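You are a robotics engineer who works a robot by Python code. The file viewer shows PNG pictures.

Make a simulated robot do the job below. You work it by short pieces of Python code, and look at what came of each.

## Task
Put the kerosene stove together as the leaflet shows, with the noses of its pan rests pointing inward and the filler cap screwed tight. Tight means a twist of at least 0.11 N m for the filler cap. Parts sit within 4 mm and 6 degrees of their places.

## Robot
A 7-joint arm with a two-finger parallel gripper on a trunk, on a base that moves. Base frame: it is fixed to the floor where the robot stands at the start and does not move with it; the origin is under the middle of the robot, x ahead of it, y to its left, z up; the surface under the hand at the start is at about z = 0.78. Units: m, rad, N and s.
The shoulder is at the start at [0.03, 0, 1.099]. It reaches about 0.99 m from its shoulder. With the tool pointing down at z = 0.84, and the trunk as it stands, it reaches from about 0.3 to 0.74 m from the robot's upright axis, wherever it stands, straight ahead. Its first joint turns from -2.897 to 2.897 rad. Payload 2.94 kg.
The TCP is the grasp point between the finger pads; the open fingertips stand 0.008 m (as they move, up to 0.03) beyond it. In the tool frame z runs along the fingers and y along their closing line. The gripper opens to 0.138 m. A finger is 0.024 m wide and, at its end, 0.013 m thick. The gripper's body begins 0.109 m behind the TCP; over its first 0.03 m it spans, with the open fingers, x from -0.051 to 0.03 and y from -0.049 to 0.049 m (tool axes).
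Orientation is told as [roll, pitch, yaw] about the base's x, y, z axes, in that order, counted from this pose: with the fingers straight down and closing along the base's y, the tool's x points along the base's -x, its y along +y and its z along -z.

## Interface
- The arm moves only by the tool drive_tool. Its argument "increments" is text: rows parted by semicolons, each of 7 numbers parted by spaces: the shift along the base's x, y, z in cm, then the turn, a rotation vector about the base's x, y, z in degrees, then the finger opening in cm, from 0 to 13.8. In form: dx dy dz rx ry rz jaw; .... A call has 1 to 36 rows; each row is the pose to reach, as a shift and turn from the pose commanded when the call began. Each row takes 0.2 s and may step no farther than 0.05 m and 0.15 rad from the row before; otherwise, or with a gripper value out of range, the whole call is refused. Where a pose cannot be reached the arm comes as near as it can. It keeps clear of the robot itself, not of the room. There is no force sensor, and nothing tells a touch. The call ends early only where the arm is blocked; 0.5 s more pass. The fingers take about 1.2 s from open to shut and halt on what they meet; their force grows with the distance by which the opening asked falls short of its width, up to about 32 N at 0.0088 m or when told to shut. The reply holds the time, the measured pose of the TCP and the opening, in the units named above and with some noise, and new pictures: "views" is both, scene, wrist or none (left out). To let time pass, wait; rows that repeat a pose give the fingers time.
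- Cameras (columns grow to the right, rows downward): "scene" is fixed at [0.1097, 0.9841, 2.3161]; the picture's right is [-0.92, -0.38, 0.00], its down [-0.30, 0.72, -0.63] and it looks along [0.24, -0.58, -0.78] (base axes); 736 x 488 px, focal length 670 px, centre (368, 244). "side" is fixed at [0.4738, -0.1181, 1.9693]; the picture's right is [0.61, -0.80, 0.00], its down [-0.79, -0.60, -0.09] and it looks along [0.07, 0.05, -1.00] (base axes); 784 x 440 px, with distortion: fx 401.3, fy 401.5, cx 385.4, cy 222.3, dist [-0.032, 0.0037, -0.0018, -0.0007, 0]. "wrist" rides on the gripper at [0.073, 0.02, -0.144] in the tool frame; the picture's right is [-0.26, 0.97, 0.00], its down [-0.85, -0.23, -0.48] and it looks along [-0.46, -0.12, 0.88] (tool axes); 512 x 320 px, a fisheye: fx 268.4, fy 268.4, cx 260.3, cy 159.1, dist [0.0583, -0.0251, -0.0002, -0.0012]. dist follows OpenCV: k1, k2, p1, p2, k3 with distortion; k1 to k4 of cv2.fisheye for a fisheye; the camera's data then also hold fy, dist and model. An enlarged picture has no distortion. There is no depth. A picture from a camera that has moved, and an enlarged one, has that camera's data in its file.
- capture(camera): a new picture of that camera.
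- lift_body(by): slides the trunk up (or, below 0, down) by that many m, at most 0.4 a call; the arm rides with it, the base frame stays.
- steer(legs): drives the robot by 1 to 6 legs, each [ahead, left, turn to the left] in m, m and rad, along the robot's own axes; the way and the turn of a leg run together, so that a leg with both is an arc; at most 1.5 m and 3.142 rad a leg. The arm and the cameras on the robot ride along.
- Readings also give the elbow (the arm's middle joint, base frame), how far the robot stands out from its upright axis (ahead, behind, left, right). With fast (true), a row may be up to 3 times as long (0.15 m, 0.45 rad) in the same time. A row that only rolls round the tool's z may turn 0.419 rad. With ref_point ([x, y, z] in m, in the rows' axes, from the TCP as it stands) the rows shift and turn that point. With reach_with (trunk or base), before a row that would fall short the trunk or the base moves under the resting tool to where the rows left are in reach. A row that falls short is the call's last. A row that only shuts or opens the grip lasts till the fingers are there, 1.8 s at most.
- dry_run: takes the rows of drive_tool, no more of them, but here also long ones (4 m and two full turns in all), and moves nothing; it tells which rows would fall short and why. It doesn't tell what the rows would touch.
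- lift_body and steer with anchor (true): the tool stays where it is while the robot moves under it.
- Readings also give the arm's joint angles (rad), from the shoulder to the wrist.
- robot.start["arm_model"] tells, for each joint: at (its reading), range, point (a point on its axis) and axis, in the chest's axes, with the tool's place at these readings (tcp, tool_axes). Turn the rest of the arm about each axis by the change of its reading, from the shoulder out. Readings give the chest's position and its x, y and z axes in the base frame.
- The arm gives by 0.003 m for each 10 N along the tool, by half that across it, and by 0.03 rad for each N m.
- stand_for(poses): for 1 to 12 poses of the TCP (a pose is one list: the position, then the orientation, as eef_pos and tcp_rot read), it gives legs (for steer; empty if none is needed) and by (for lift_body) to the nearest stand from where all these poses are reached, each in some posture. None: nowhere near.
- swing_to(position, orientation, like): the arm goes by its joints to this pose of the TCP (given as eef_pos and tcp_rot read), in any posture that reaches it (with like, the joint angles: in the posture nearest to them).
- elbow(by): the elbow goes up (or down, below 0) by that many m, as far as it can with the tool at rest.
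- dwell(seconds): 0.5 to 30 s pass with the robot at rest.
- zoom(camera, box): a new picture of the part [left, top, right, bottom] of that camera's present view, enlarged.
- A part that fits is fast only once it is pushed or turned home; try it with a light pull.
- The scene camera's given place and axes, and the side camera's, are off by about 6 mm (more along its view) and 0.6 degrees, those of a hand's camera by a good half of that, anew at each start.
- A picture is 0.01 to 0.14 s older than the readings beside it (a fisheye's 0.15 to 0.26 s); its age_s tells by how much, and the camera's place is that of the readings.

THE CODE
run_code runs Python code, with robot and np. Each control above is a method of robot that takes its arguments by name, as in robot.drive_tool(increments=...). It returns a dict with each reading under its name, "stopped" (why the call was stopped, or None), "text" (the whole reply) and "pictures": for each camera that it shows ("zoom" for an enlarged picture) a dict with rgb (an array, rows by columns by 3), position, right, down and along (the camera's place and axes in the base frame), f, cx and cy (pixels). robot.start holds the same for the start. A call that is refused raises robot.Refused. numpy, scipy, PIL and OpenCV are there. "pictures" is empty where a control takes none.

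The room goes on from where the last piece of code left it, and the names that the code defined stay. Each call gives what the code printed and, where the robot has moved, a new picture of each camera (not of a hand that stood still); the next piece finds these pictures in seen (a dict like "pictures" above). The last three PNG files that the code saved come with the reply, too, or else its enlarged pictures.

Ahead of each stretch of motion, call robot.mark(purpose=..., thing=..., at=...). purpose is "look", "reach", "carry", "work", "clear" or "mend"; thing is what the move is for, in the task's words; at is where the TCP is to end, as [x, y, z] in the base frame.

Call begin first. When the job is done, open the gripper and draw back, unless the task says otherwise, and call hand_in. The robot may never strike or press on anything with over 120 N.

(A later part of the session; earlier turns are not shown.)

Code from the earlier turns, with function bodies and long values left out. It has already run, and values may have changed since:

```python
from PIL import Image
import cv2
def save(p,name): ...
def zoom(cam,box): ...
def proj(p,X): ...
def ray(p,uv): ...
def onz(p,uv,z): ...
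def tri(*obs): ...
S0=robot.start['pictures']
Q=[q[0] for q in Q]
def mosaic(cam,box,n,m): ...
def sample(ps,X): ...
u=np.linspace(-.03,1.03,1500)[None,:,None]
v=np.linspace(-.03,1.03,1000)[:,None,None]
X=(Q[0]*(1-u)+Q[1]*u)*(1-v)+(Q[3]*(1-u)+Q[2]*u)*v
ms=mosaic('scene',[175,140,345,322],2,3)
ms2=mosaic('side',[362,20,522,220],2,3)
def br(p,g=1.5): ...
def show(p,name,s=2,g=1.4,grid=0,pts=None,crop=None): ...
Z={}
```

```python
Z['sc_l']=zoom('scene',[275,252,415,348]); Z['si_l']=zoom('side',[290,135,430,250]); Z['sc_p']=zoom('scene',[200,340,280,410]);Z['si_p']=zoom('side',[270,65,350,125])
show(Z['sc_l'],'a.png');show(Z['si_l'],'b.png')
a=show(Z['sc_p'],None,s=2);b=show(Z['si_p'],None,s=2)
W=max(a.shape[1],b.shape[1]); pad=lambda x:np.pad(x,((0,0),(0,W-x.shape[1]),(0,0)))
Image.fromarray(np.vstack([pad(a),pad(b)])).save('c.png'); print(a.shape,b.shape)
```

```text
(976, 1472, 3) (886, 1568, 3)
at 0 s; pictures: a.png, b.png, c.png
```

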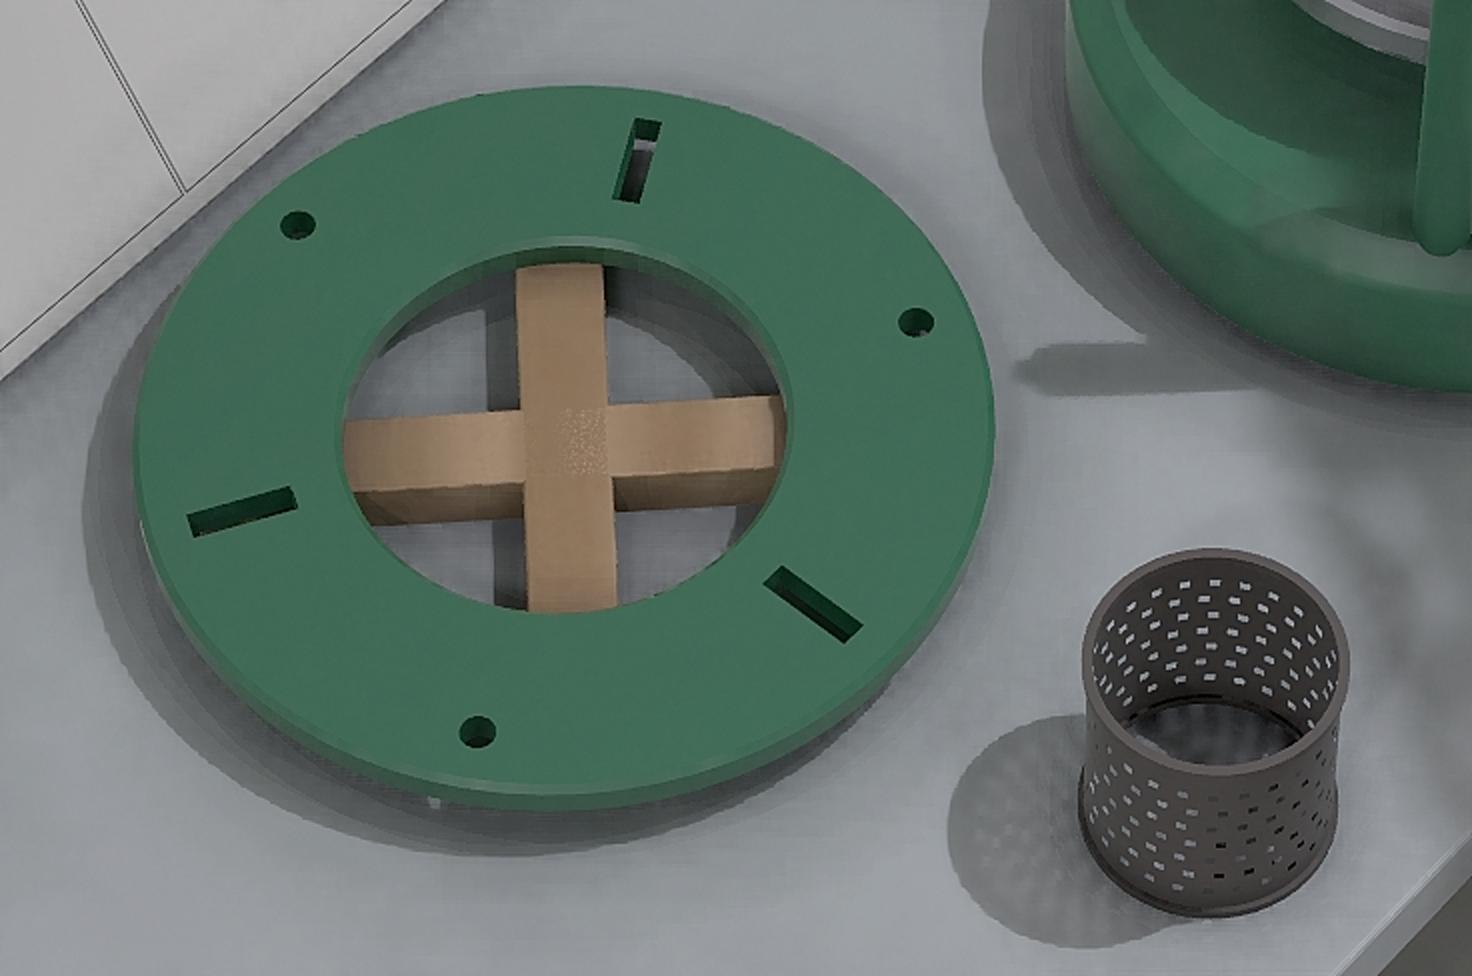

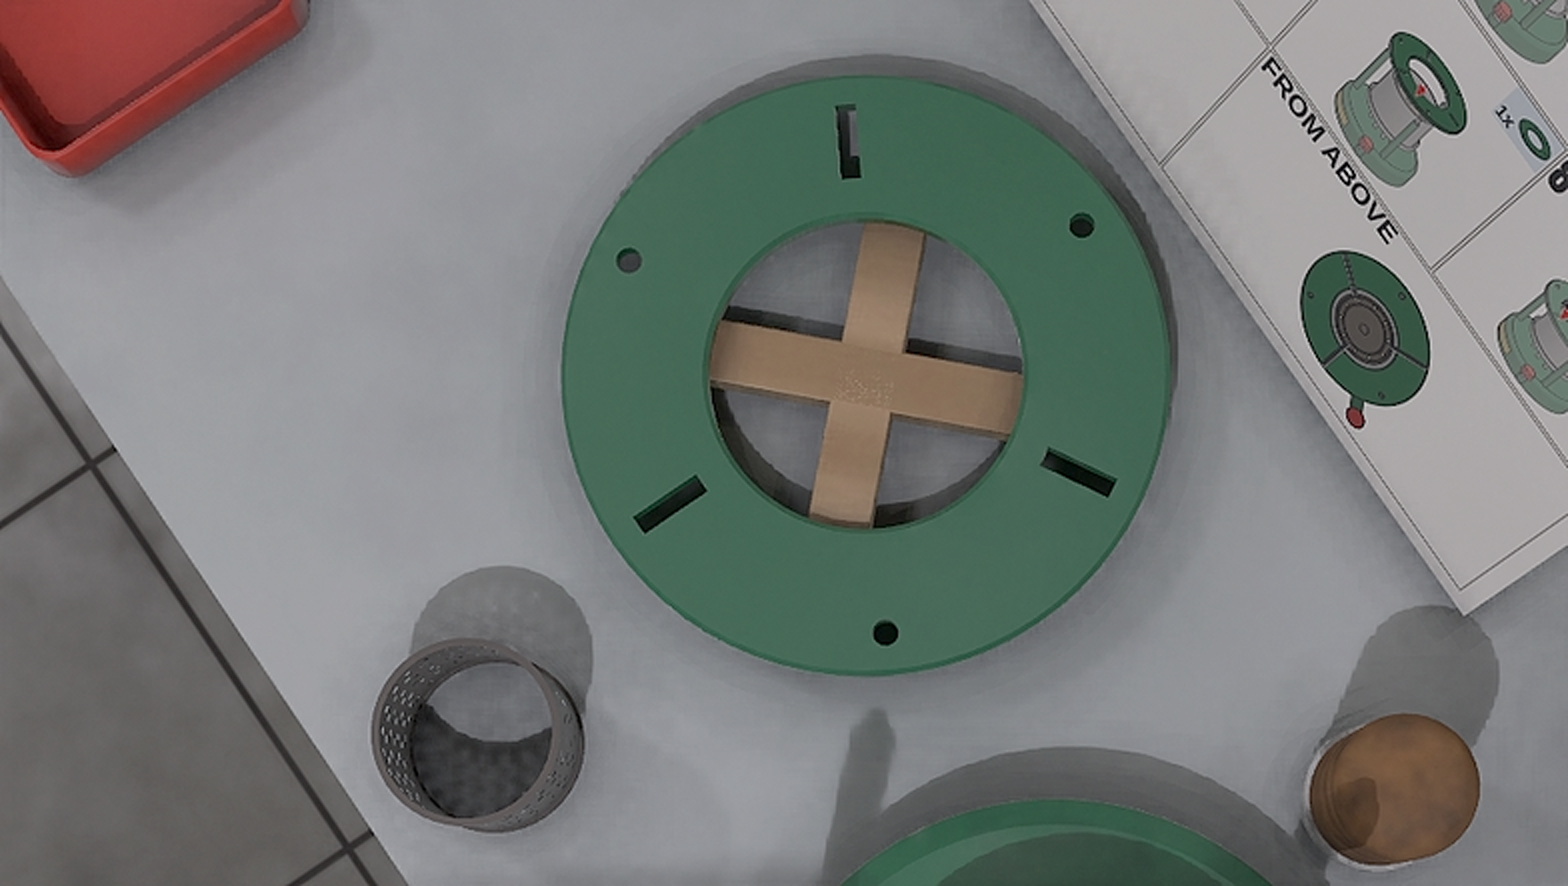

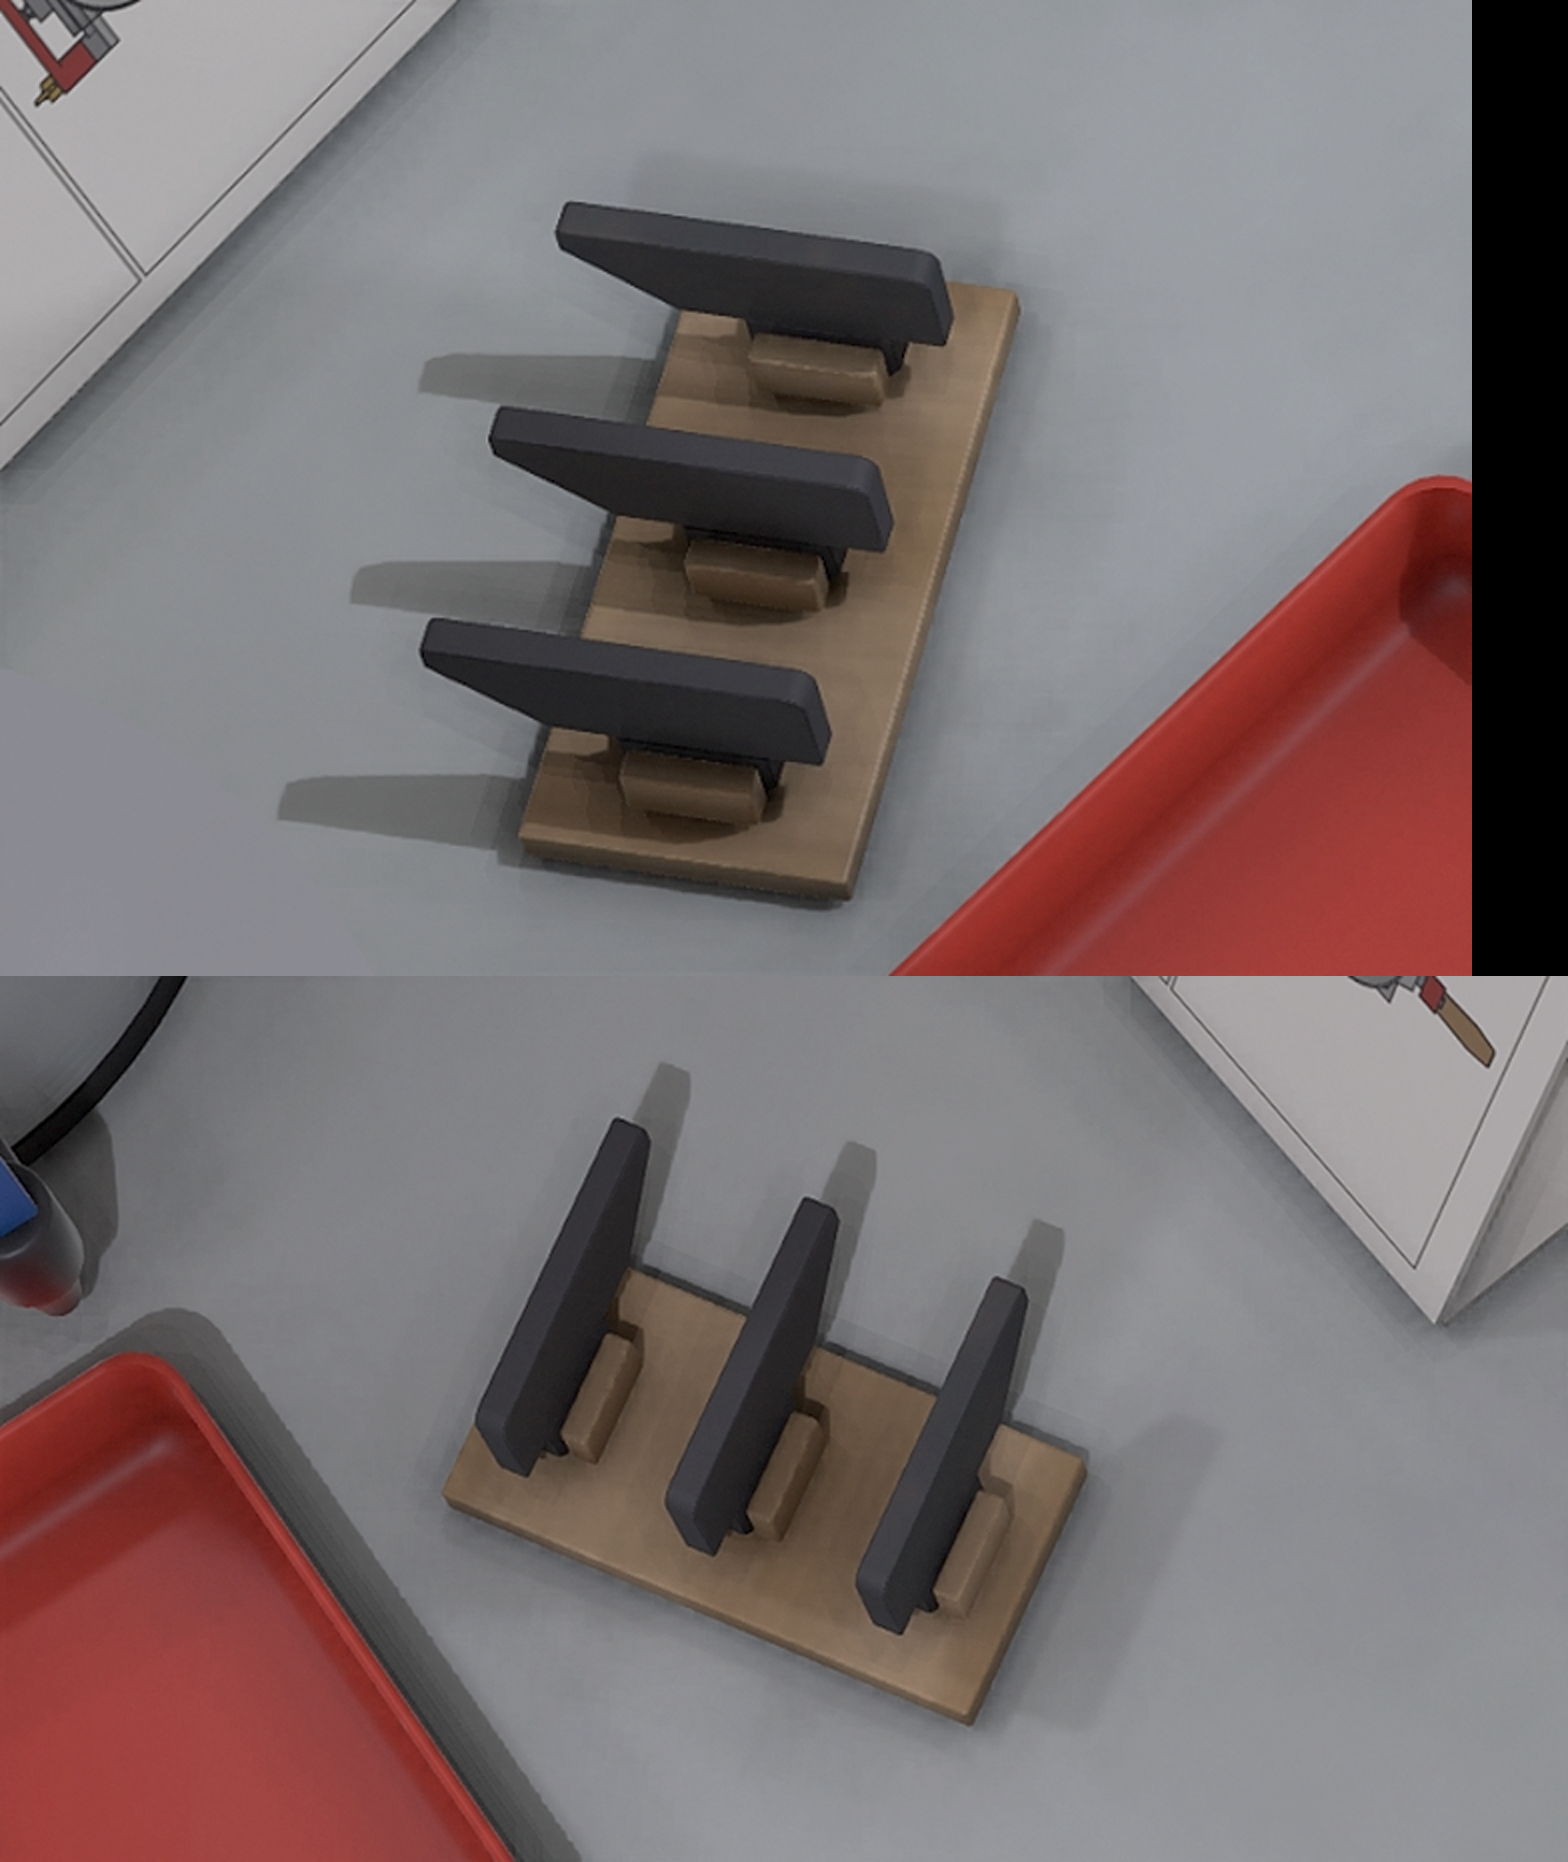

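```python
from scipy.spatial.transform import Rotation as Rot
from scipy.optimize import least_squares
R0=np.diag([-1.,1,-1])
def Rtool(rpy): return Rot.from_euler('xyz',rpy).as_matrix()@R0
# corrections in camera frame: rotvec(3), shift(3)
CAL={'scene':np.zeros(6),'side':np.zeros(6),'wrist':np.zeros(6)}
def camname(p):
    q=np.asarray(p['position'])
    if np.linalg.norm(q-S0['scene']['position'])<1e-3: return 'scene'
    if np.linalg.norm(q-S0['side']['position'])<1e-3: return 'side'
    return 'wrist'
def cor(p,cal=None,extra=None):
    c=(cal or CAL)[camname(p)]
    M=np.stack([p['right'],p['down'],p['along']],1).astype(float)
    U,_,Vt=np.linalg.svd(M);M=U@Vt
    pos=np.asarray(p['position'])+M@c[3:]; M=M@Rot.from_rotvec(c[:3]).as_matrix()
    if extra is not None:
        M=Rot.from_rotvec(extra[:3]).as_matrix()@M; pos=pos+extra[3:]
    q=dict(p);q.update(position=pos,right=M[:,0],down=M[:,1],along=M[:,2]);return q
OBS=[]
def ob(name,k,u,v,s=2,sig=1.5): OBS.append((name,k,np.array([u,v])/s,sig/s))
for n,k,u,v in [('pinA','sc_st',472,63),('pinB','sc_st',994,125),('pinC','sc_st',681,438),('neck','sc_st',1122,525),
 ('pinA','si_st',1044,211),('pinC','si_st',477,272),('pinB','si_st',815,739),('neck','si_st',633,792),('pinB','wr_st',346,750),('neck','wr_st',298,206),
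 ('hA','sc_l',297,225),('hB','sc_l',916,322),('hC','sc_l',477,732),('hA','si_l',1081,225),('hB','si_l',885,632),('hC','si_l',628,260),
 ('cap','sc_r',1246,360),('cap','si_r',931,452),('cap','wr_r',262,543),('knob','sc_r',871,333),('knob','si_r',1010,172),('knob','wr_r',409,693),
 ('b1','sc_p',1018,292),('b2','sc_p',851,884),('b3','sc_p',520,833),('b1','si_p',972,740),('b2','si_p',446,518),('b3','si_p',630,292),
 ('leaf','sc_l',187,193),('leaf','si_l',1460,590),
 ('s1','sc_l',638,161),('s1','si_l',1078,472),('s2','sc_l',813,604),('s2','si_l',670,504),('s3','sc_l',242,511),('s3','si_l',848,141),('s1','wr_st',928,842)]: ob(n,k,u,v)
wsi=[(769,257),(844,280),(891,344),(891,423),(845,488),(770,512),(696,488),(649,424),(649,344),(695,281)]
wsc=[(694,345),(767,366),(814,416),(814,477),(767,524),(617,517),(571,465),(573,405),(620,360)]
wwr=[(546,523),(639,524),(703,573),(713,646),(669,714),(591,753),(505,752),(443,710),(425,641),(463,568)]
for k,L in [('si_st',wsi),('sc_st',wsc),('wr_st',wwr)]:
    P=np.array([onz(Z[k],np.array(a)/2,0.885) for a in L]); c=P.mean(0)
    print(k,c,np.round(np.degrees(np.arctan2(P[:,1]-c[1],P[:,0]-c[0]))))
for n in dict.fromkeys(o[0] for o in OBS): 
    X,e=tri(*[(Z[o[1]],o[2]) for o in OBS if o[0]==n]); print(n,X,np.array(e))
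```

```text
si_st [ 0.442  -0.1774  0.885 ] [  38.    1.  -35.  -71. -107. -143. -178.  145.  109.   73.]
sc_st [ 0.4352 -0.1739  0.885 ] [ -71. -111. -149.  175.  142.   77.   43.    7.  -30.]
wr_st [ 0.4548 -0.1759  0.885 ] [-179.  146.  110.   73.   37.    2.  -34.  -70. -106. -143.]
pinA [ 0.5362 -0.2081  0.9927] [0.0032 0.0032]
pinB [ 0.3681 -0.244   1.0069] [0.0091 0.002  0.0076]
pinC [ 0.4151 -0.0794  0.995 ] [0.0028 0.0028]
neck [ 0.2997 -0.2252  0.8487] [0.0084 0.0018 0.0087]
hA [0.717  0.0195 0.7889] [0.0039 0.0039]
hB [ 0.5452 -0.0164  0.7877] [0.0035 0.0035]
hC [0.5998 0.1507 0.7901] [0.0036 0.0036]
cap [ 0.4942 -0.5172  0.7932] [0.0108 0.0034 0.0082]
knob [ 0.6002 -0.4745  0.8053] [0.0117 0.0038 0.0085]
b1 [0.7018 0.3003 0.7692] [0.0044 0.0044]
b2 [0.6722 0.4176 0.7706] [0.0045 0.0045]
b3 [0.7385 0.4253 0.7532] [0.0043 0.0043]
leaf [ 0.806  -0.1754  0.5033] [0.0603 0.0603]
s1 [ 0.6394 -0.0361  0.8033] [0.0106 0.0024 0.0089]
s2 [0.5344 0.0796 0.7887] [0.0035 0.0035]
s3 [0.6884 0.1115 0.7897] [0.004 0.004]
at 0 s; pictures: none, as the robot has not moved
```

```python
OBS=[o for o in OBS if o[0]!='leaf']
for k,L in [('si_st',wsi),('sc_st',wsc),('wr_st',wwr)]:
    P=np.array([onz(Z[k],np.array(a)/2,0.885) for a in L]); c=P.mean(0)
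    ang=np.degrees(np.arctan2(P[:,1]-c[1],P[:,0]-c[0]))
    for a,uv in zip(ang,L): ob('w%d'%(int(round((a-1.5)/36))%10),k,*uv,sig=1.0)
Z['sc_g']=zoom('scene',[470,110,570,205]); Z['si_g']=zoom('side',[310,355,420,439]); Z['wr_g']=zoom('wrist',[70,90,200,300]);Z['wr_g2']=zoom('wrist',[350,90,490,290])
show(Z['sc_g'],'a.png');show(Z['si_g'],'b.png')
Image.fromarray(np.hstack([show(Z['wr_g'],None),show(Z['wr_g2'],None)])).save('c.png')
```

```text
at 0 s; pictures: a.png, b.png
```

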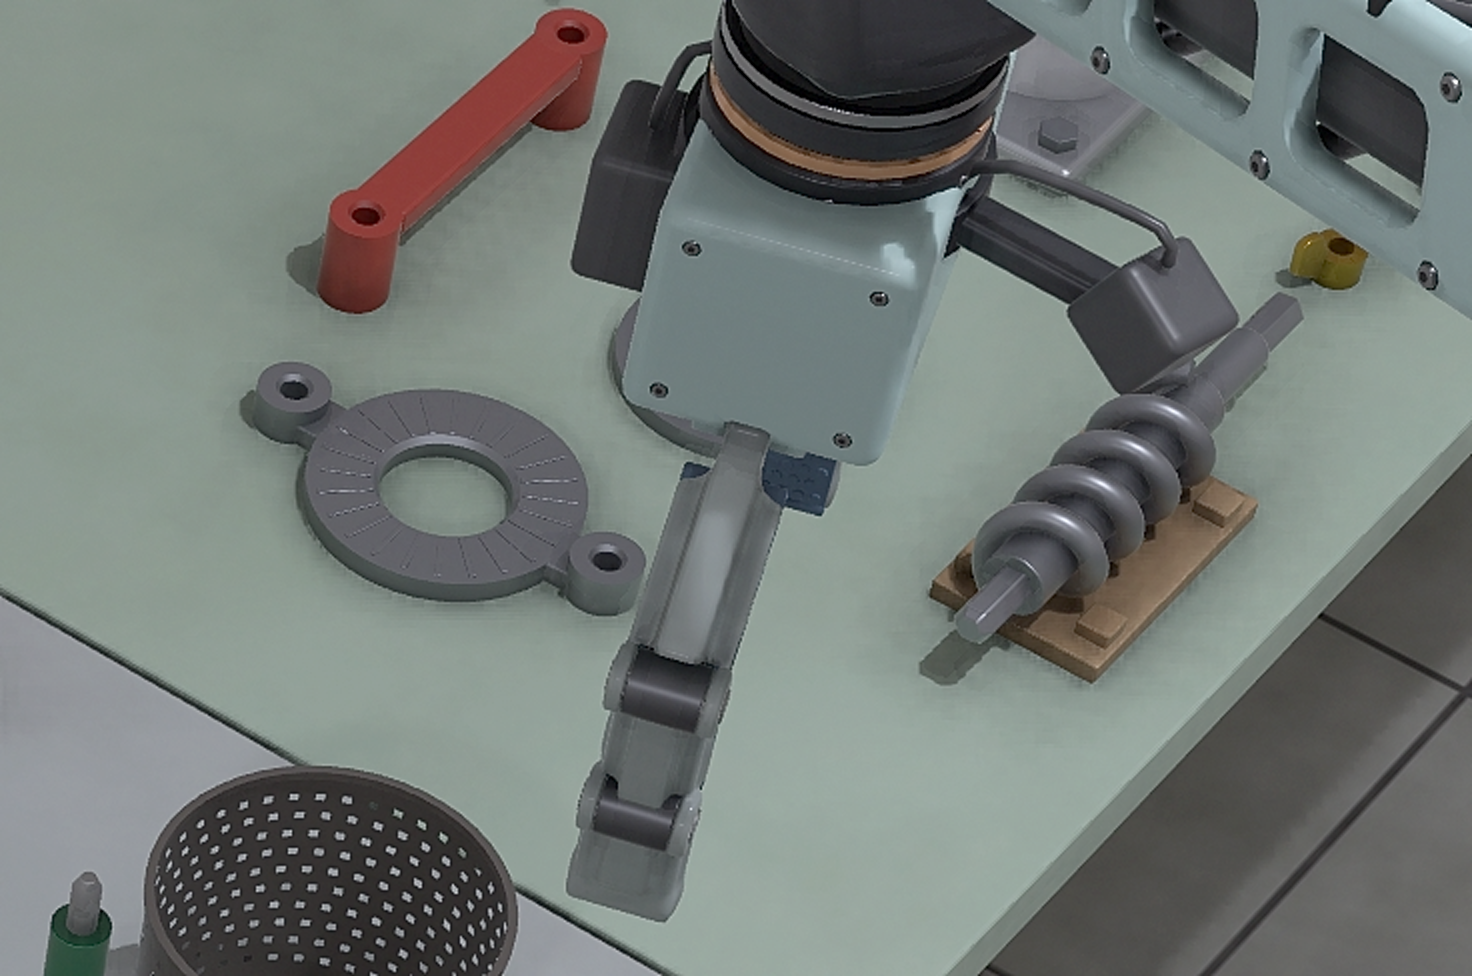

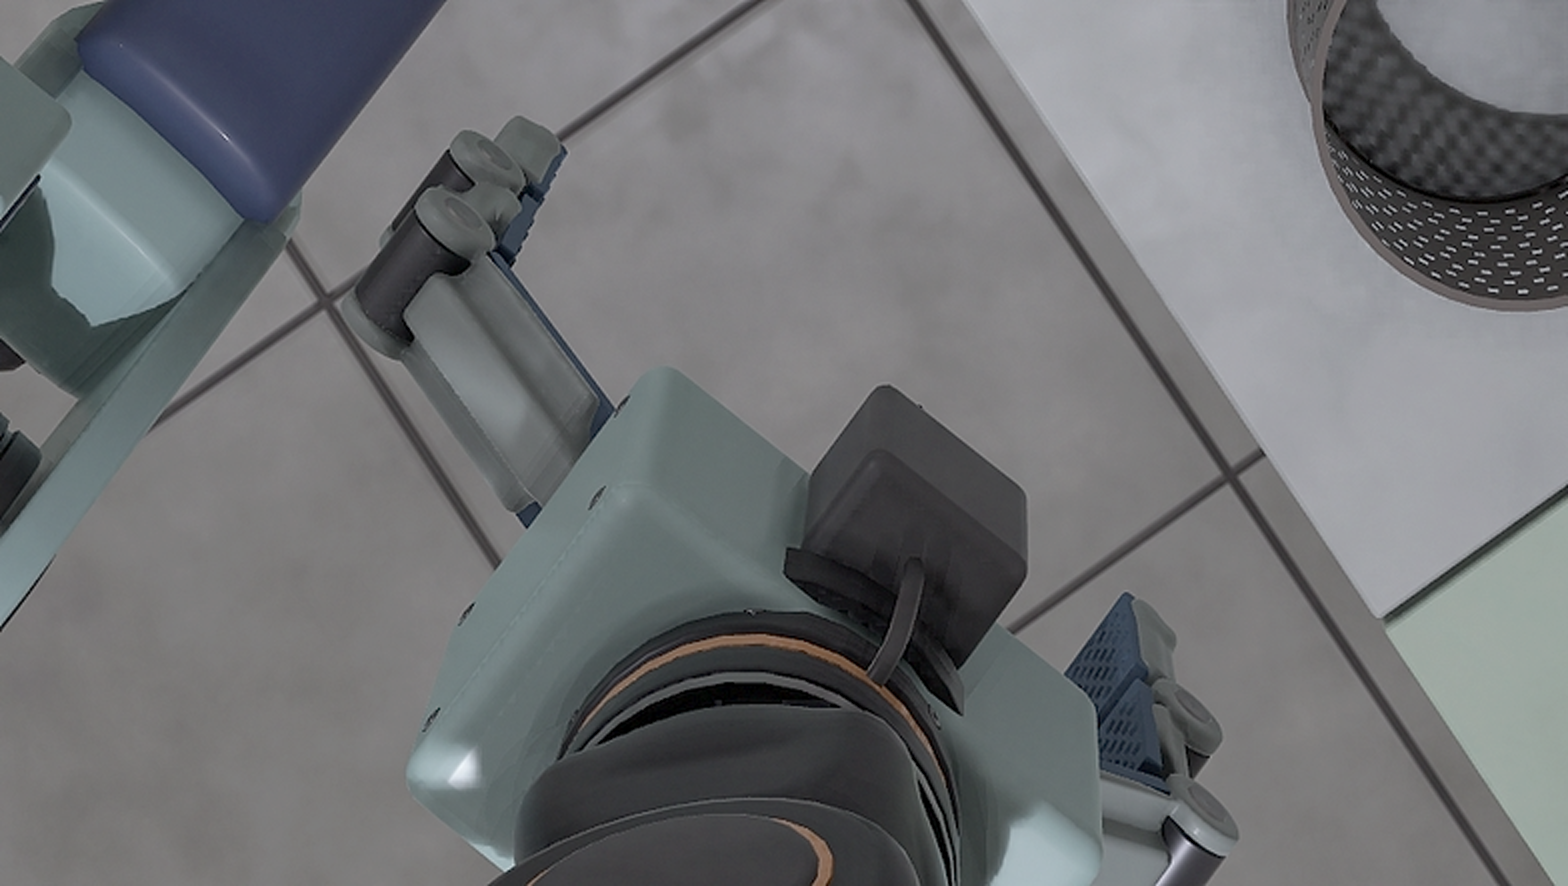

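View /workdir/runs/start0/c.png

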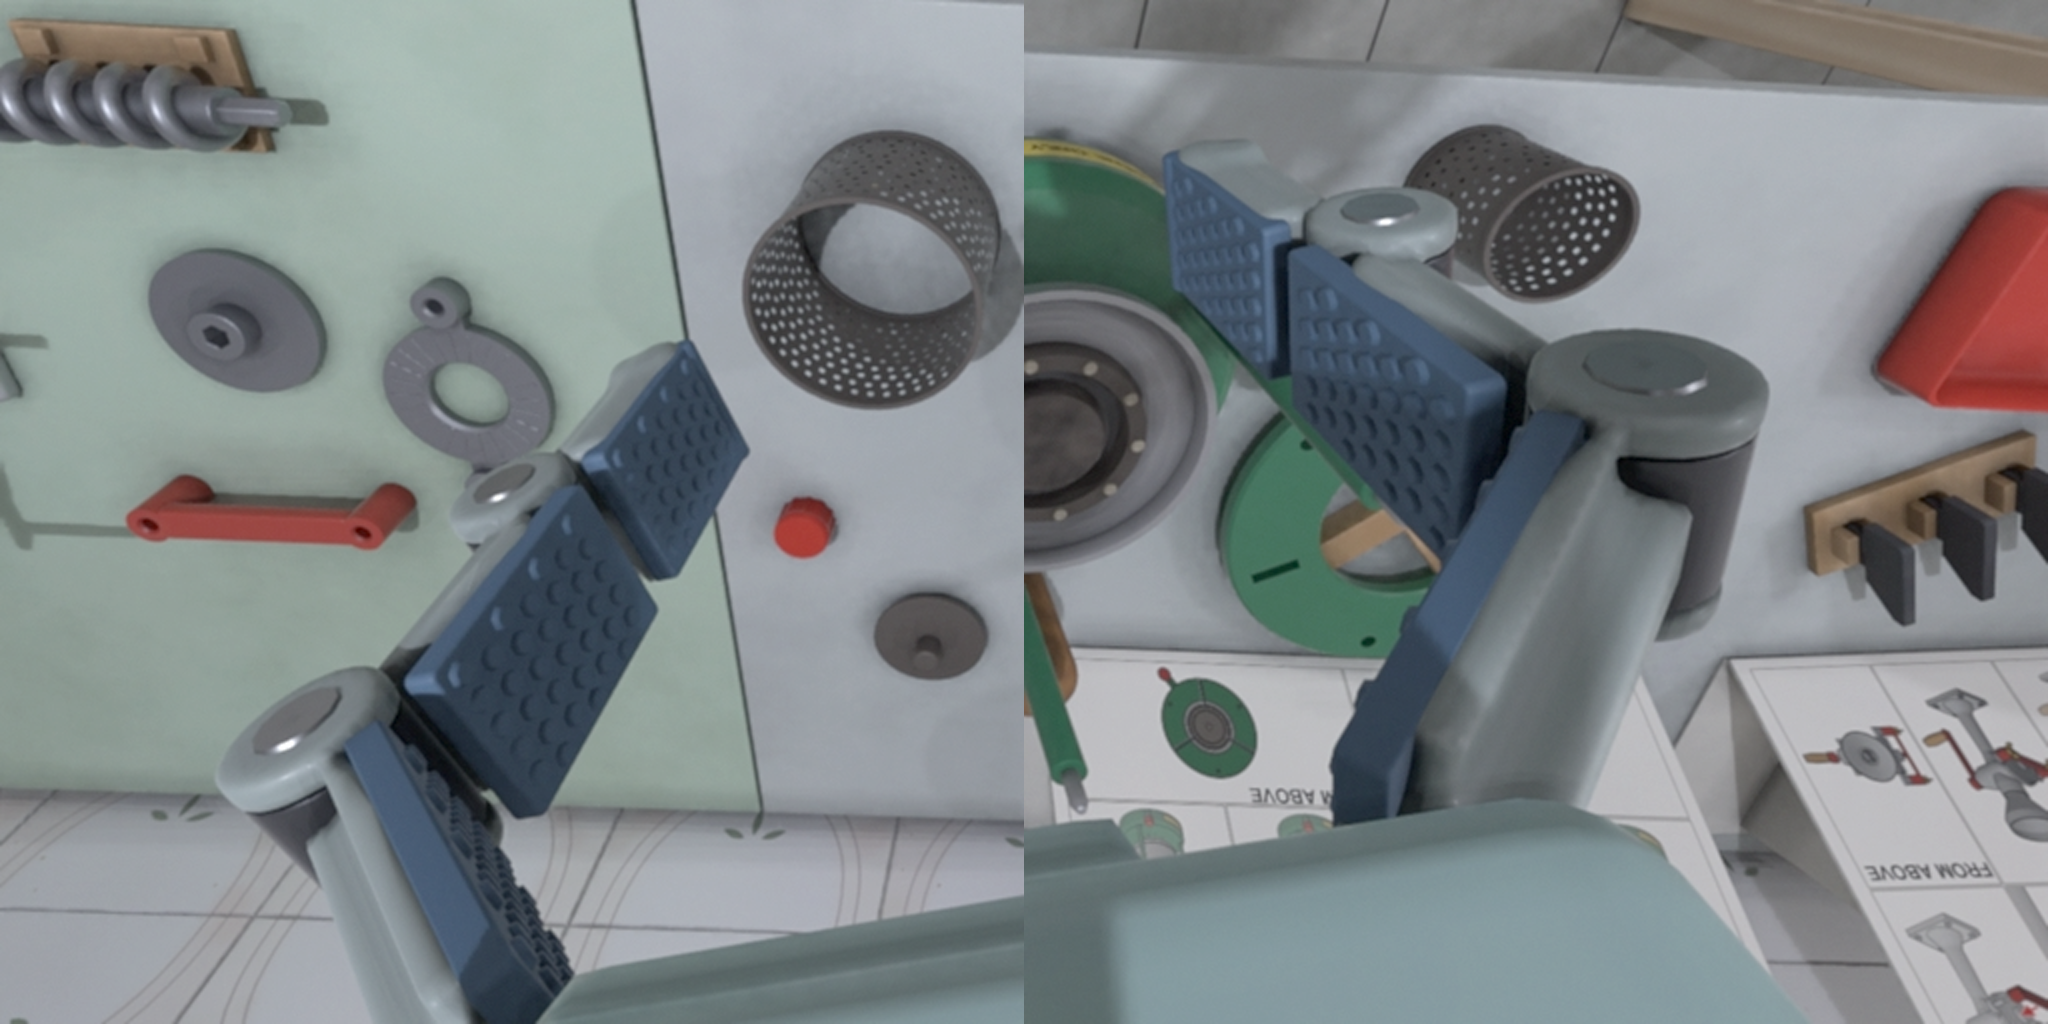

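```python
L=[robot.capture(camera='wrist') for i in range(6)]
print(L[0]['text'], L[0].keys())
for r in L: print(r['pictures']['wrist']['position'],r['pictures']['wrist']['along'],r.get('eef_pos'),r.get('tcp_rot'))
for n,k,u,v in [('lug1','sc_g',293,389),('lug2','sc_g',606,559),('lug2','wr_g',433,304),('lug1','si_r',1152,872),('cr1','sc_g',366,214),('cr2','sc_g',570,34),('cr1','wr_g',362,534),('cr2','wr_g',146,524),
  ('hA','wr_g2',344,641),('s1','wr_g2',251,571),('pinA','wr_g2',54,808),('b1','wr_g2',785,508),('b2','wr_g2',1010,433),('tile','si_g',1230,475),]: ob(n,k,u,v,sig=2)
p0=np.array(robot.start['eef_pos']);Rs=Rtool(robot.start['tcp_rot'])
for k,uv in [('wr_g',(688,342)),('wr_g',(749,451)),('wr_g2',(142,155)),('wr_g2',(148,287))]:
    X=onz(Z[k],np.array(uv)/2,p0[2]-0.008); print(Rs.T@(X-p0))
for uv in [(1129,594),(566,150)]:
    X=onz(Z['si_g'],np.array(uv)/2,p0[2]-0.008); print(Rs.T@(X-p0))
print(robot.start['eef_pos'],robot.start['tcp_rot'])
w=S0['wrist'];print(Rs.T@(w['position']-p0),Rs.T@w['right'],Rs.T@w['down'],Rs.T@w['along'])
```

```text
taken dict_keys(['stopped', 'text', 'taken', 'pictures'])
[ 0.156  -0.2373  1.2767] [ 0.46   -0.1249 -0.8791] None None
[ 0.156  -0.2373  1.2767] [ 0.46   -0.1249 -0.8791] None None
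[ 0.156  -0.2373  1.2767] [ 0.46   -0.1249 -0.8791] None None
[ 0.156  -0.2373  1.2767] [ 0.46   -0.1249 -0.8791] None None
[ 0.156  -0.2373  1.2767] [ 0.46   -0.1249 -0.8791] None None
[ 0.156  -0.2373  1.2767] [ 0.46   -0.1249 -0.8791] None None
[ 0.0057 -0.0708  0.0079]
[-0.0179 -0.0703  0.0079]
[0.0062 0.0694 0.0081]
[-0.0176  0.0688  0.0081]
[-0.0141 -0.0706  0.0079]
[-0.0141  0.0694  0.0081]
[0.2268, -0.2576, 1.1337] [0.001, 0.001, 0.0]
[ 0.0709  0.0204 -0.1429] [-0.2614  0.9652  0.0011] [-0.8481 -0.2291 -0.4778] [-0.4609 -0.1258  0.8785]
at 0 s; pictures: none, as the robot has not moved
```

```python
ST={0:dict(p=p0,R=Rs)}      # stations
ZST={k:0 for k in Z}
Mc=np.stack([Rs.T@w['right'],Rs.T@w['down'],Rs.T@w['along']],1); U,_,Vt=np.linalg.svd(Mc); Mc=U@Vt; tc=np.array([0.072,0.0203,-0.1435])
def stpose(s,dl=None):
    d=ST[s].get('d',np.zeros(6)) if dl is None else dl
    return ST[s]['p']+d[3:],Rot.from_rotvec(d[:3]).as_matrix()@ST[s]['R']
def cam(k,cal=None,dls=None):
    p=Z[k]; cal=cal or CAL; n=camname(p)
    if n!='wrist': return cor(p,cal)
    s=ZST[k]; P,R=stpose(s,None if dls is None else dls.get(s)); c=cal['wrist']
    M=R@Mc; pos=P+R@tc+M@c[3:]; M=M@Rot.from_rotvec(c[:3]).as_matrix()
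    q=dict(p);q.update(position=pos,right=M[:,0],down=M[:,1],along=M[:,2]);return q
# tool-frame points: names start with 'T'; priors
TP={'Tmp':([0.0118,-0.0699,0.008],[.0003,.0005,.001]),'Tmm':([-0.0118,-0.0699,0.008],[.0003,.0005,.001]),'Tpp':([0.0118,0.0699,0.008],[.0003,.0005,.001]),'Tpm':([-0.0118,0.0699,0.008],[.0003,.0005,.001])}
for n,k,u,v in [('Tmp','wr_g',688,342),('Tmm','wr_g',749,451),('Tpp','wr_g2',142,155),('Tpm','wr_g2',148,287),('Tmm','si_g',1129,594),('Tpm','si_g',566,150)]: ob(n,k,u,v,sig=3)
OBS=[o for o in OBS if o[0]!='tile']
PT={}
LEVEL=[['pinA','pinB','pinC'],['w%d'%i for i in range(10)],['hA','hB','hC','s1','s2','s3'],['b1','b2','b3'],['lug1','lug2'],['cr1','cr2']]
def BA(verbose=True):
    names=list(dict.fromkeys(o[0] for o in OBS)); sts=sorted(set(ZST[o[1]] for o in OBS))
    for n in names:
        if n not in PT:
            if n[0]=='T': PT[n]=np.array(TP[n][0],float)
            else: PT[n]=tri(*[(cam(o[1]),o[2]) for o in OBS if o[0]==n])[0]
    x0=np.concatenate([CAL['scene'],CAL['side'],CAL['wrist']]+[ST[s].get('d',np.zeros(6)) for s in sts]+[PT[n] for n in names])
    keys=list(dict.fromkeys(o[1] for o in OBS))
    grp={k:[o for o in OBS if o[1]==k] for k in keys}
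    def un(x):
        cal={'scene':x[:6],'side':x[6:12],'wrist':x[12:18]}
        dls={s:x[18+6*i:24+6*i] for i,s in enumerate(sts)}; b=18+6*len(sts)
        return cal,dls,{n:x[b+3*i:b+3*i+3] for i,n in enumerate(names)}
    def f(x,det=False):
        cal,dls,P=un(x); r=[];D=[]
        for k in keys:
            c=cam(k,cal,dls); Pp,Rr=stpose(ZST[k],dls[ZST[k]])
            X=np.array([Pp+Rr@P[o[0]] if o[0][0]=='T' else P[o[0]] for o in grp[k]])
            e=(proj(c,X)-np.array([o[2] for o in grp[k]]))/np.array([o[3] for o in grp[k]])[:,None]
            r.append(e.ravel())
            if det: D+= [(o[0],k,ee) for o,ee in zip(grp[k],e)]
        if det: return D
        for n,sr,sp in [('scene',.007,.005),('side',.007,.005),('wrist',.004,.003)]:
            r.append(cal[n]/np.array([sr,sr,sr,sp,sp,sp*1.7]))
        for s in sts: r.append(dls[s]/np.array([.001]*3+[.0004]*3))
        for n in names:
            if n in TP: r.append((P[n]-np.array(TP[n][0]))/np.array(TP[n][1]))
        for g in LEVEL:
            z=np.array([P[n][2] for n in g if n in P]); r.append((z-z.mean())/.0004)
        return np.concatenate(r)
    s=least_squares(f,x0,loss='soft_l1',f_scale=2,x_scale=1e-3)
    cal,dls,P=un(s.x); CAL.update(cal); PT.update(P)
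    for k in sts: ST[k]['d']=dls[k]
    C=np.linalg.inv(s.jac.T@s.jac); sd=un(np.sqrt(np.diag(C)))
    if verbose:
        print('cost',s.cost,len(s.fun),len(s.x))
        for k in CAL: print(k,CAL[k],sd[0][k])
        print('bad',[(a,b,np.round(e,1)) for a,b,e in f(s.x,True) if np.abs(e).max()>2.5])
    return sd
sd=BA()
for n in PT: print(n,PT[n],sd[2][n])
```

```text
cost 114.00191116285849 228 123
scene [ 0.0058 -0.0002 -0.0001 -0.0021 -0.0027  0.0035] [0.002  0.002  0.0025 0.0035 0.0035 0.0066]
side [-0.0002 -0.002  -0.0008 -0.0001  0.0016  0.0002] [0.0025 0.0026 0.0024 0.0024 0.0024 0.003 ]
wrist [ 0.003   0.0017  0.0007 -0.0006 -0.004  -0.0019] [0.0026 0.0022 0.0023 0.0006 0.0006 0.0009]
bad [('b3', 'sc_p', array([ 1.2, -9.9])), ('b2', 'si_p', array([0.6, 2.5])), ('b3', 'si_p', array([-6.4, -4.6]))]
pinA [ 0.5352 -0.2051  1.0135] [0.0014 0.001  0.0014]
pinB [ 0.3669 -0.2449  1.0131] [0.0009 0.0007 0.0014]
pinC [ 0.4162 -0.0791  1.0136] [0.0011 0.001  0.0014]
neck [ 0.298  -0.2251  0.8611] [0.0009 0.0009 0.0019]
hA [0.7135 0.0187 0.8108] [0.0024 0.0018 0.0023]
hB [ 0.5441 -0.0166  0.8107] [0.0017 0.0015 0.0023]
hC [0.5982 0.148  0.8108] [0.0021 0.002  0.0023]
cap [ 0.4925 -0.5167  0.801 ] [0.0016 0.0019 0.0027]
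knob [ 0.5988 -0.4751  0.8106] [0.0019 0.0018 0.0026]
b1 [0.699  0.2957 0.7877] [0.0026 0.0025 0.0026]
b2 [0.6697 0.4116 0.7884] [0.0027 0.0029 0.0027]
b3 [0.7336 0.419  0.7787] [0.003  0.0034 0.0041]
s1 [ 0.6366 -0.0377  0.8107] [0.002  0.0015 0.0023]
s2 [0.5335 0.0779 0.8107] [0.0018 0.0017 0.0023]
s3 [0.6854 0.1094 0.8108] [0.0023 0.002  0.0023]
w1 [ 0.4739 -0.15    0.896 ] [0.0013 0.001  0.0017]
w0 [ 0.4829 -0.175   0.896 ] [0.0013 0.001  0.0017]
w9 [ 0.4753 -0.2007  0.8959] [0.0013 0.001  0.0017]
w8 [ 0.4541 -0.2167  0.896 ] [0.0012 0.0009 0.0017]
w7 [ 0.4274 -0.2176  0.8959] [0.0011 0.0009 0.0017]
w6 [ 0.4053 -0.2024  0.8958] [0.0011 0.0009 0.0017]
w5 [ 0.3965 -0.1772  0.8957] [0.0011 0.0009 0.0017]
w4 [ 0.4041 -0.1515  0.8956] [0.0011 0.0009 0.0017]
w3 [ 0.4254 -0.1353  0.8958] [0.0012 0.001  0.0017]
w2 [ 0.4519 -0.1347  0.8959] [0.0013 0.001  0.0017]
lug1 [ 0.4145 -0.6812  0.7964] [0.0017 0.0028 0.0032]
lug2 [ 0.3003 -0.644   0.7964] [0.0014 0.0029 0.0033]
cr1 [ 0.4117 -0.7446  0.8204] [0.002  0.0048 0.0045]
cr2 [ 0.3741 -0.8577  0.8204] [0.0021 0.0055 0.0045]
Tmp [ 0.0118 -0.0699  0.0079] [0.0003 0.0004 0.0008]
Tmm [-0.0119 -0.0699  0.008 ] [0.0003 0.0004 0.0008]
Tpp [0.0119 0.0701 0.008 ] [0.0003 0.0004 0.0009]
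Tpm [-0.0118  0.0697  0.008 ] [0.0003 0.0004 0.0008]
at 0 s; pictures: none, as the robot has not moved
```

```python
OBS=[o for o in OBS if o[0]!='b3']; PT.pop('b3'); sd=BA()
from scipy.ndimage import map_coordinates, gaussian_filter
def circ(c,n=120,nrm=None):
    t=np.linspace(0,2*np.pi,n,endpoint=False)
    P=np.stack([c[3]*np.cos(t),c[3]*np.sin(t),0*t],1)
    if len(c)>4: P[:,2]=P[:,0]*c[4]+P[:,1]*c[5]
    return P+np.array(c[:3])
def fitc(clicks,z0,fixz=False,s=2,fix=None):
    cs={k:cam(k) for k in clicks}
    k0=list(clicks)[0]; P=np.array([onz(cs[k0],np.array(a)/s,z0) for a in clicks[k0]])
    c0=np.r_[P.mean(0),np.linalg.norm(P-P.mean(0),axis=1).mean()]
    def f(c):
        r=[]
        for k in clicks:
            for a in clicks[k]:
                X=onz(cs[k],np.array(a)/s,c[2]); r.append(np.hypot(*(X[:2]-c[:2]))-c[3])
        if fixz: r.append(c[2]-z0)
        if fix is not None: r+=[10*(c[i]-v) for i,v in fix.items()]
        return np.array(r)*1000
    o=least_squares(f,c0); print(o.x,'rms mm %.2f'%np.sqrt(np.mean(o.fun**2))); return o.x
def show(p,name,s=2,g=1.4,pts=None,crop=None,rad=1):
    if isinstance(p,str): p=cam(p)
    im=br(p,g); im=cv2.resize(im,None,fx=s,fy=s,interpolation=cv2.INTER_CUBIC)
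    for P,c in (pts or []):
        for uv in np.atleast_2d(proj(p,P)):
            if np.all(np.abs(uv)<1e4): cv2.circle(im,(int(round((uv[0]*s-.5)*16)),int(round((uv[1]*s-.5)*16))),int(16*rad),c,-1,cv2.LINE_AA,4)
    if crop is not None:
        l,t,r,b=[int(c*s) for c in crop]; im=im[t:b,l:r]
    if name: Image.fromarray(im).save(name)
    return im
def addz(k,camera,box,st=None):
    Z[k]=zoom(camera,box); ZST[k]=max(ST) if st is None else st; return Z[k]
addz('si_d','side',[420,195,545,270])
C={}
C['in_top']=fitc({'sc_l':[(1082,660),(1350,660),(1216,547),(1216,775)],'si_l':[(372,735),(465,638),(465,828),(557,735)]},0.85)
C['in_bot']=fitc({'sc_l':[(1208,916),(1078,805),(1338,805)],'si_l':[(585,735),(497,832)]},0.78,fix={0:C['in_top'][0],1:C['in_top'][1]})
C['out_top']=fitc({'sc_st':[(1039,148),(1335,148),(1187,37),(1187,254)],'si_r':[(312,655),(602,655),(457,504),(457,801)],'wr_r':[(191,262),(350,396),(320,143),(480,270)]},0.87)
C['out_bot']=fitc({'sc_st':[(1157,417),(1014,305)],'si_r':[(296,590),(428,455)],'wr_r':[(365,63)]},0.78,fix={0:C['out_top'][0],1:C['out_top'][1]})
C['dish']=fitc({'sc_st':[(461,440),(926,445),(693,269),(693,626)],'si_st':[(539,385),(1002,385),(770,151),(770,618)]},0.9)
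C['wick_o']=fitc({'si_st':[(627,385),(913,385),(770,239),(770,526)]},0.8945,fixz=True)
C['wick_i']=fitc({'si_st':[(657,385),(883,385),(770,271),(770,497)]},0.8945,fixz=True)
C['boss']=fitc({'si_st':[(691,385),(850,385),(770,304),(770,464)],'sc_st':[(613,440),(773,440),(693,380)]},0.8945)
C['ring_o']=fitc({'sc_l':[(134,445),(995,430),(575,85),(560,795)],'si_l':[(561,375),(1170,375),(865,75),(865,675)]},0.81)
C['ring_i']=fitc({'sc_l':[(345,430),(788,425),(570,246),(560,613)],'si_l':[(710,375),(1022,375),(865,221),(865,527)]},0.81)
C['disc']=fitc({'sc_r':[(752,376),(987,376),(868,291),(868,462)],'si_r':[(907,167),(1086,167),(996,77),(998,258)],'wr_r':[(348,665),(481,665),(415,717)]},0.79)
C['cap']=fitc({'sc_r':[(1192,362),(1301,362),(1246,322)],'si_r':[(972,452),(931,493),(888,452)],'wr_r':[(229,543),(262,573),(295,543)]},0.80)
C['neck']=fitc({'si_st':[(603,792),(662,792),(633,762),(633,822)]},PT['neck'][2],fixz=True)
show('si_d','a.png')
cols=[(255,255,0)]
show('sc_st','b.png',pts=[(circ(c),(255,255,0)) for c in C.values()])
```

```text
cost 24.50857902994483 223 120
scene [ 0.0059  0.0007 -0.0017 -0.0033 -0.0022  0.0026] [0.002  0.0021 0.0026 0.0036 0.0034 0.0066]
side [-0.0028 -0.0006 -0.0012 -0.0016 -0.0006  0.0011] [0.0025 0.0026 0.0024 0.0024 0.0024 0.003 ]
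wrist [ 0.004   0.0002 -0.0001 -0.0005 -0.0039 -0.0019] [0.0026 0.0022 0.0023 0.0006 0.0006 0.0009]
bad []
[0.4199 0.0782 0.8507 0.0342] rms mm 0.42
[0.4199 0.0782 0.7817 0.0342] rms mm 0.35
[ 0.3275 -0.3961  0.8732  0.0535] rms mm 0.43
[ 0.3275 -0.3961  0.7815  0.0524] rms mm 0.09
[ 0.4394 -0.1768  0.894   0.079 ] rms mm 0.34
[ 0.4398 -0.1763  0.8945  0.0485] rms mm 0.12
[ 0.4393 -0.1766  0.8945  0.0383] rms mm 0.15
[ 0.4394 -0.1768  0.8952  0.0271] rms mm 0.12
[0.6181 0.0493 0.807  0.1158] rms mm 0.25
[0.6179 0.049  0.8067 0.0595] rms mm 0.44
[ 0.5986 -0.4754  0.7928  0.0361] rms mm 0.50
[ 0.4923 -0.5162  0.8023  0.0166] rms mm 0.42
[ 0.2975 -0.2255  0.861   0.0102] rms mm 0.01
at 0 s; pictures: a.png, b.png
```

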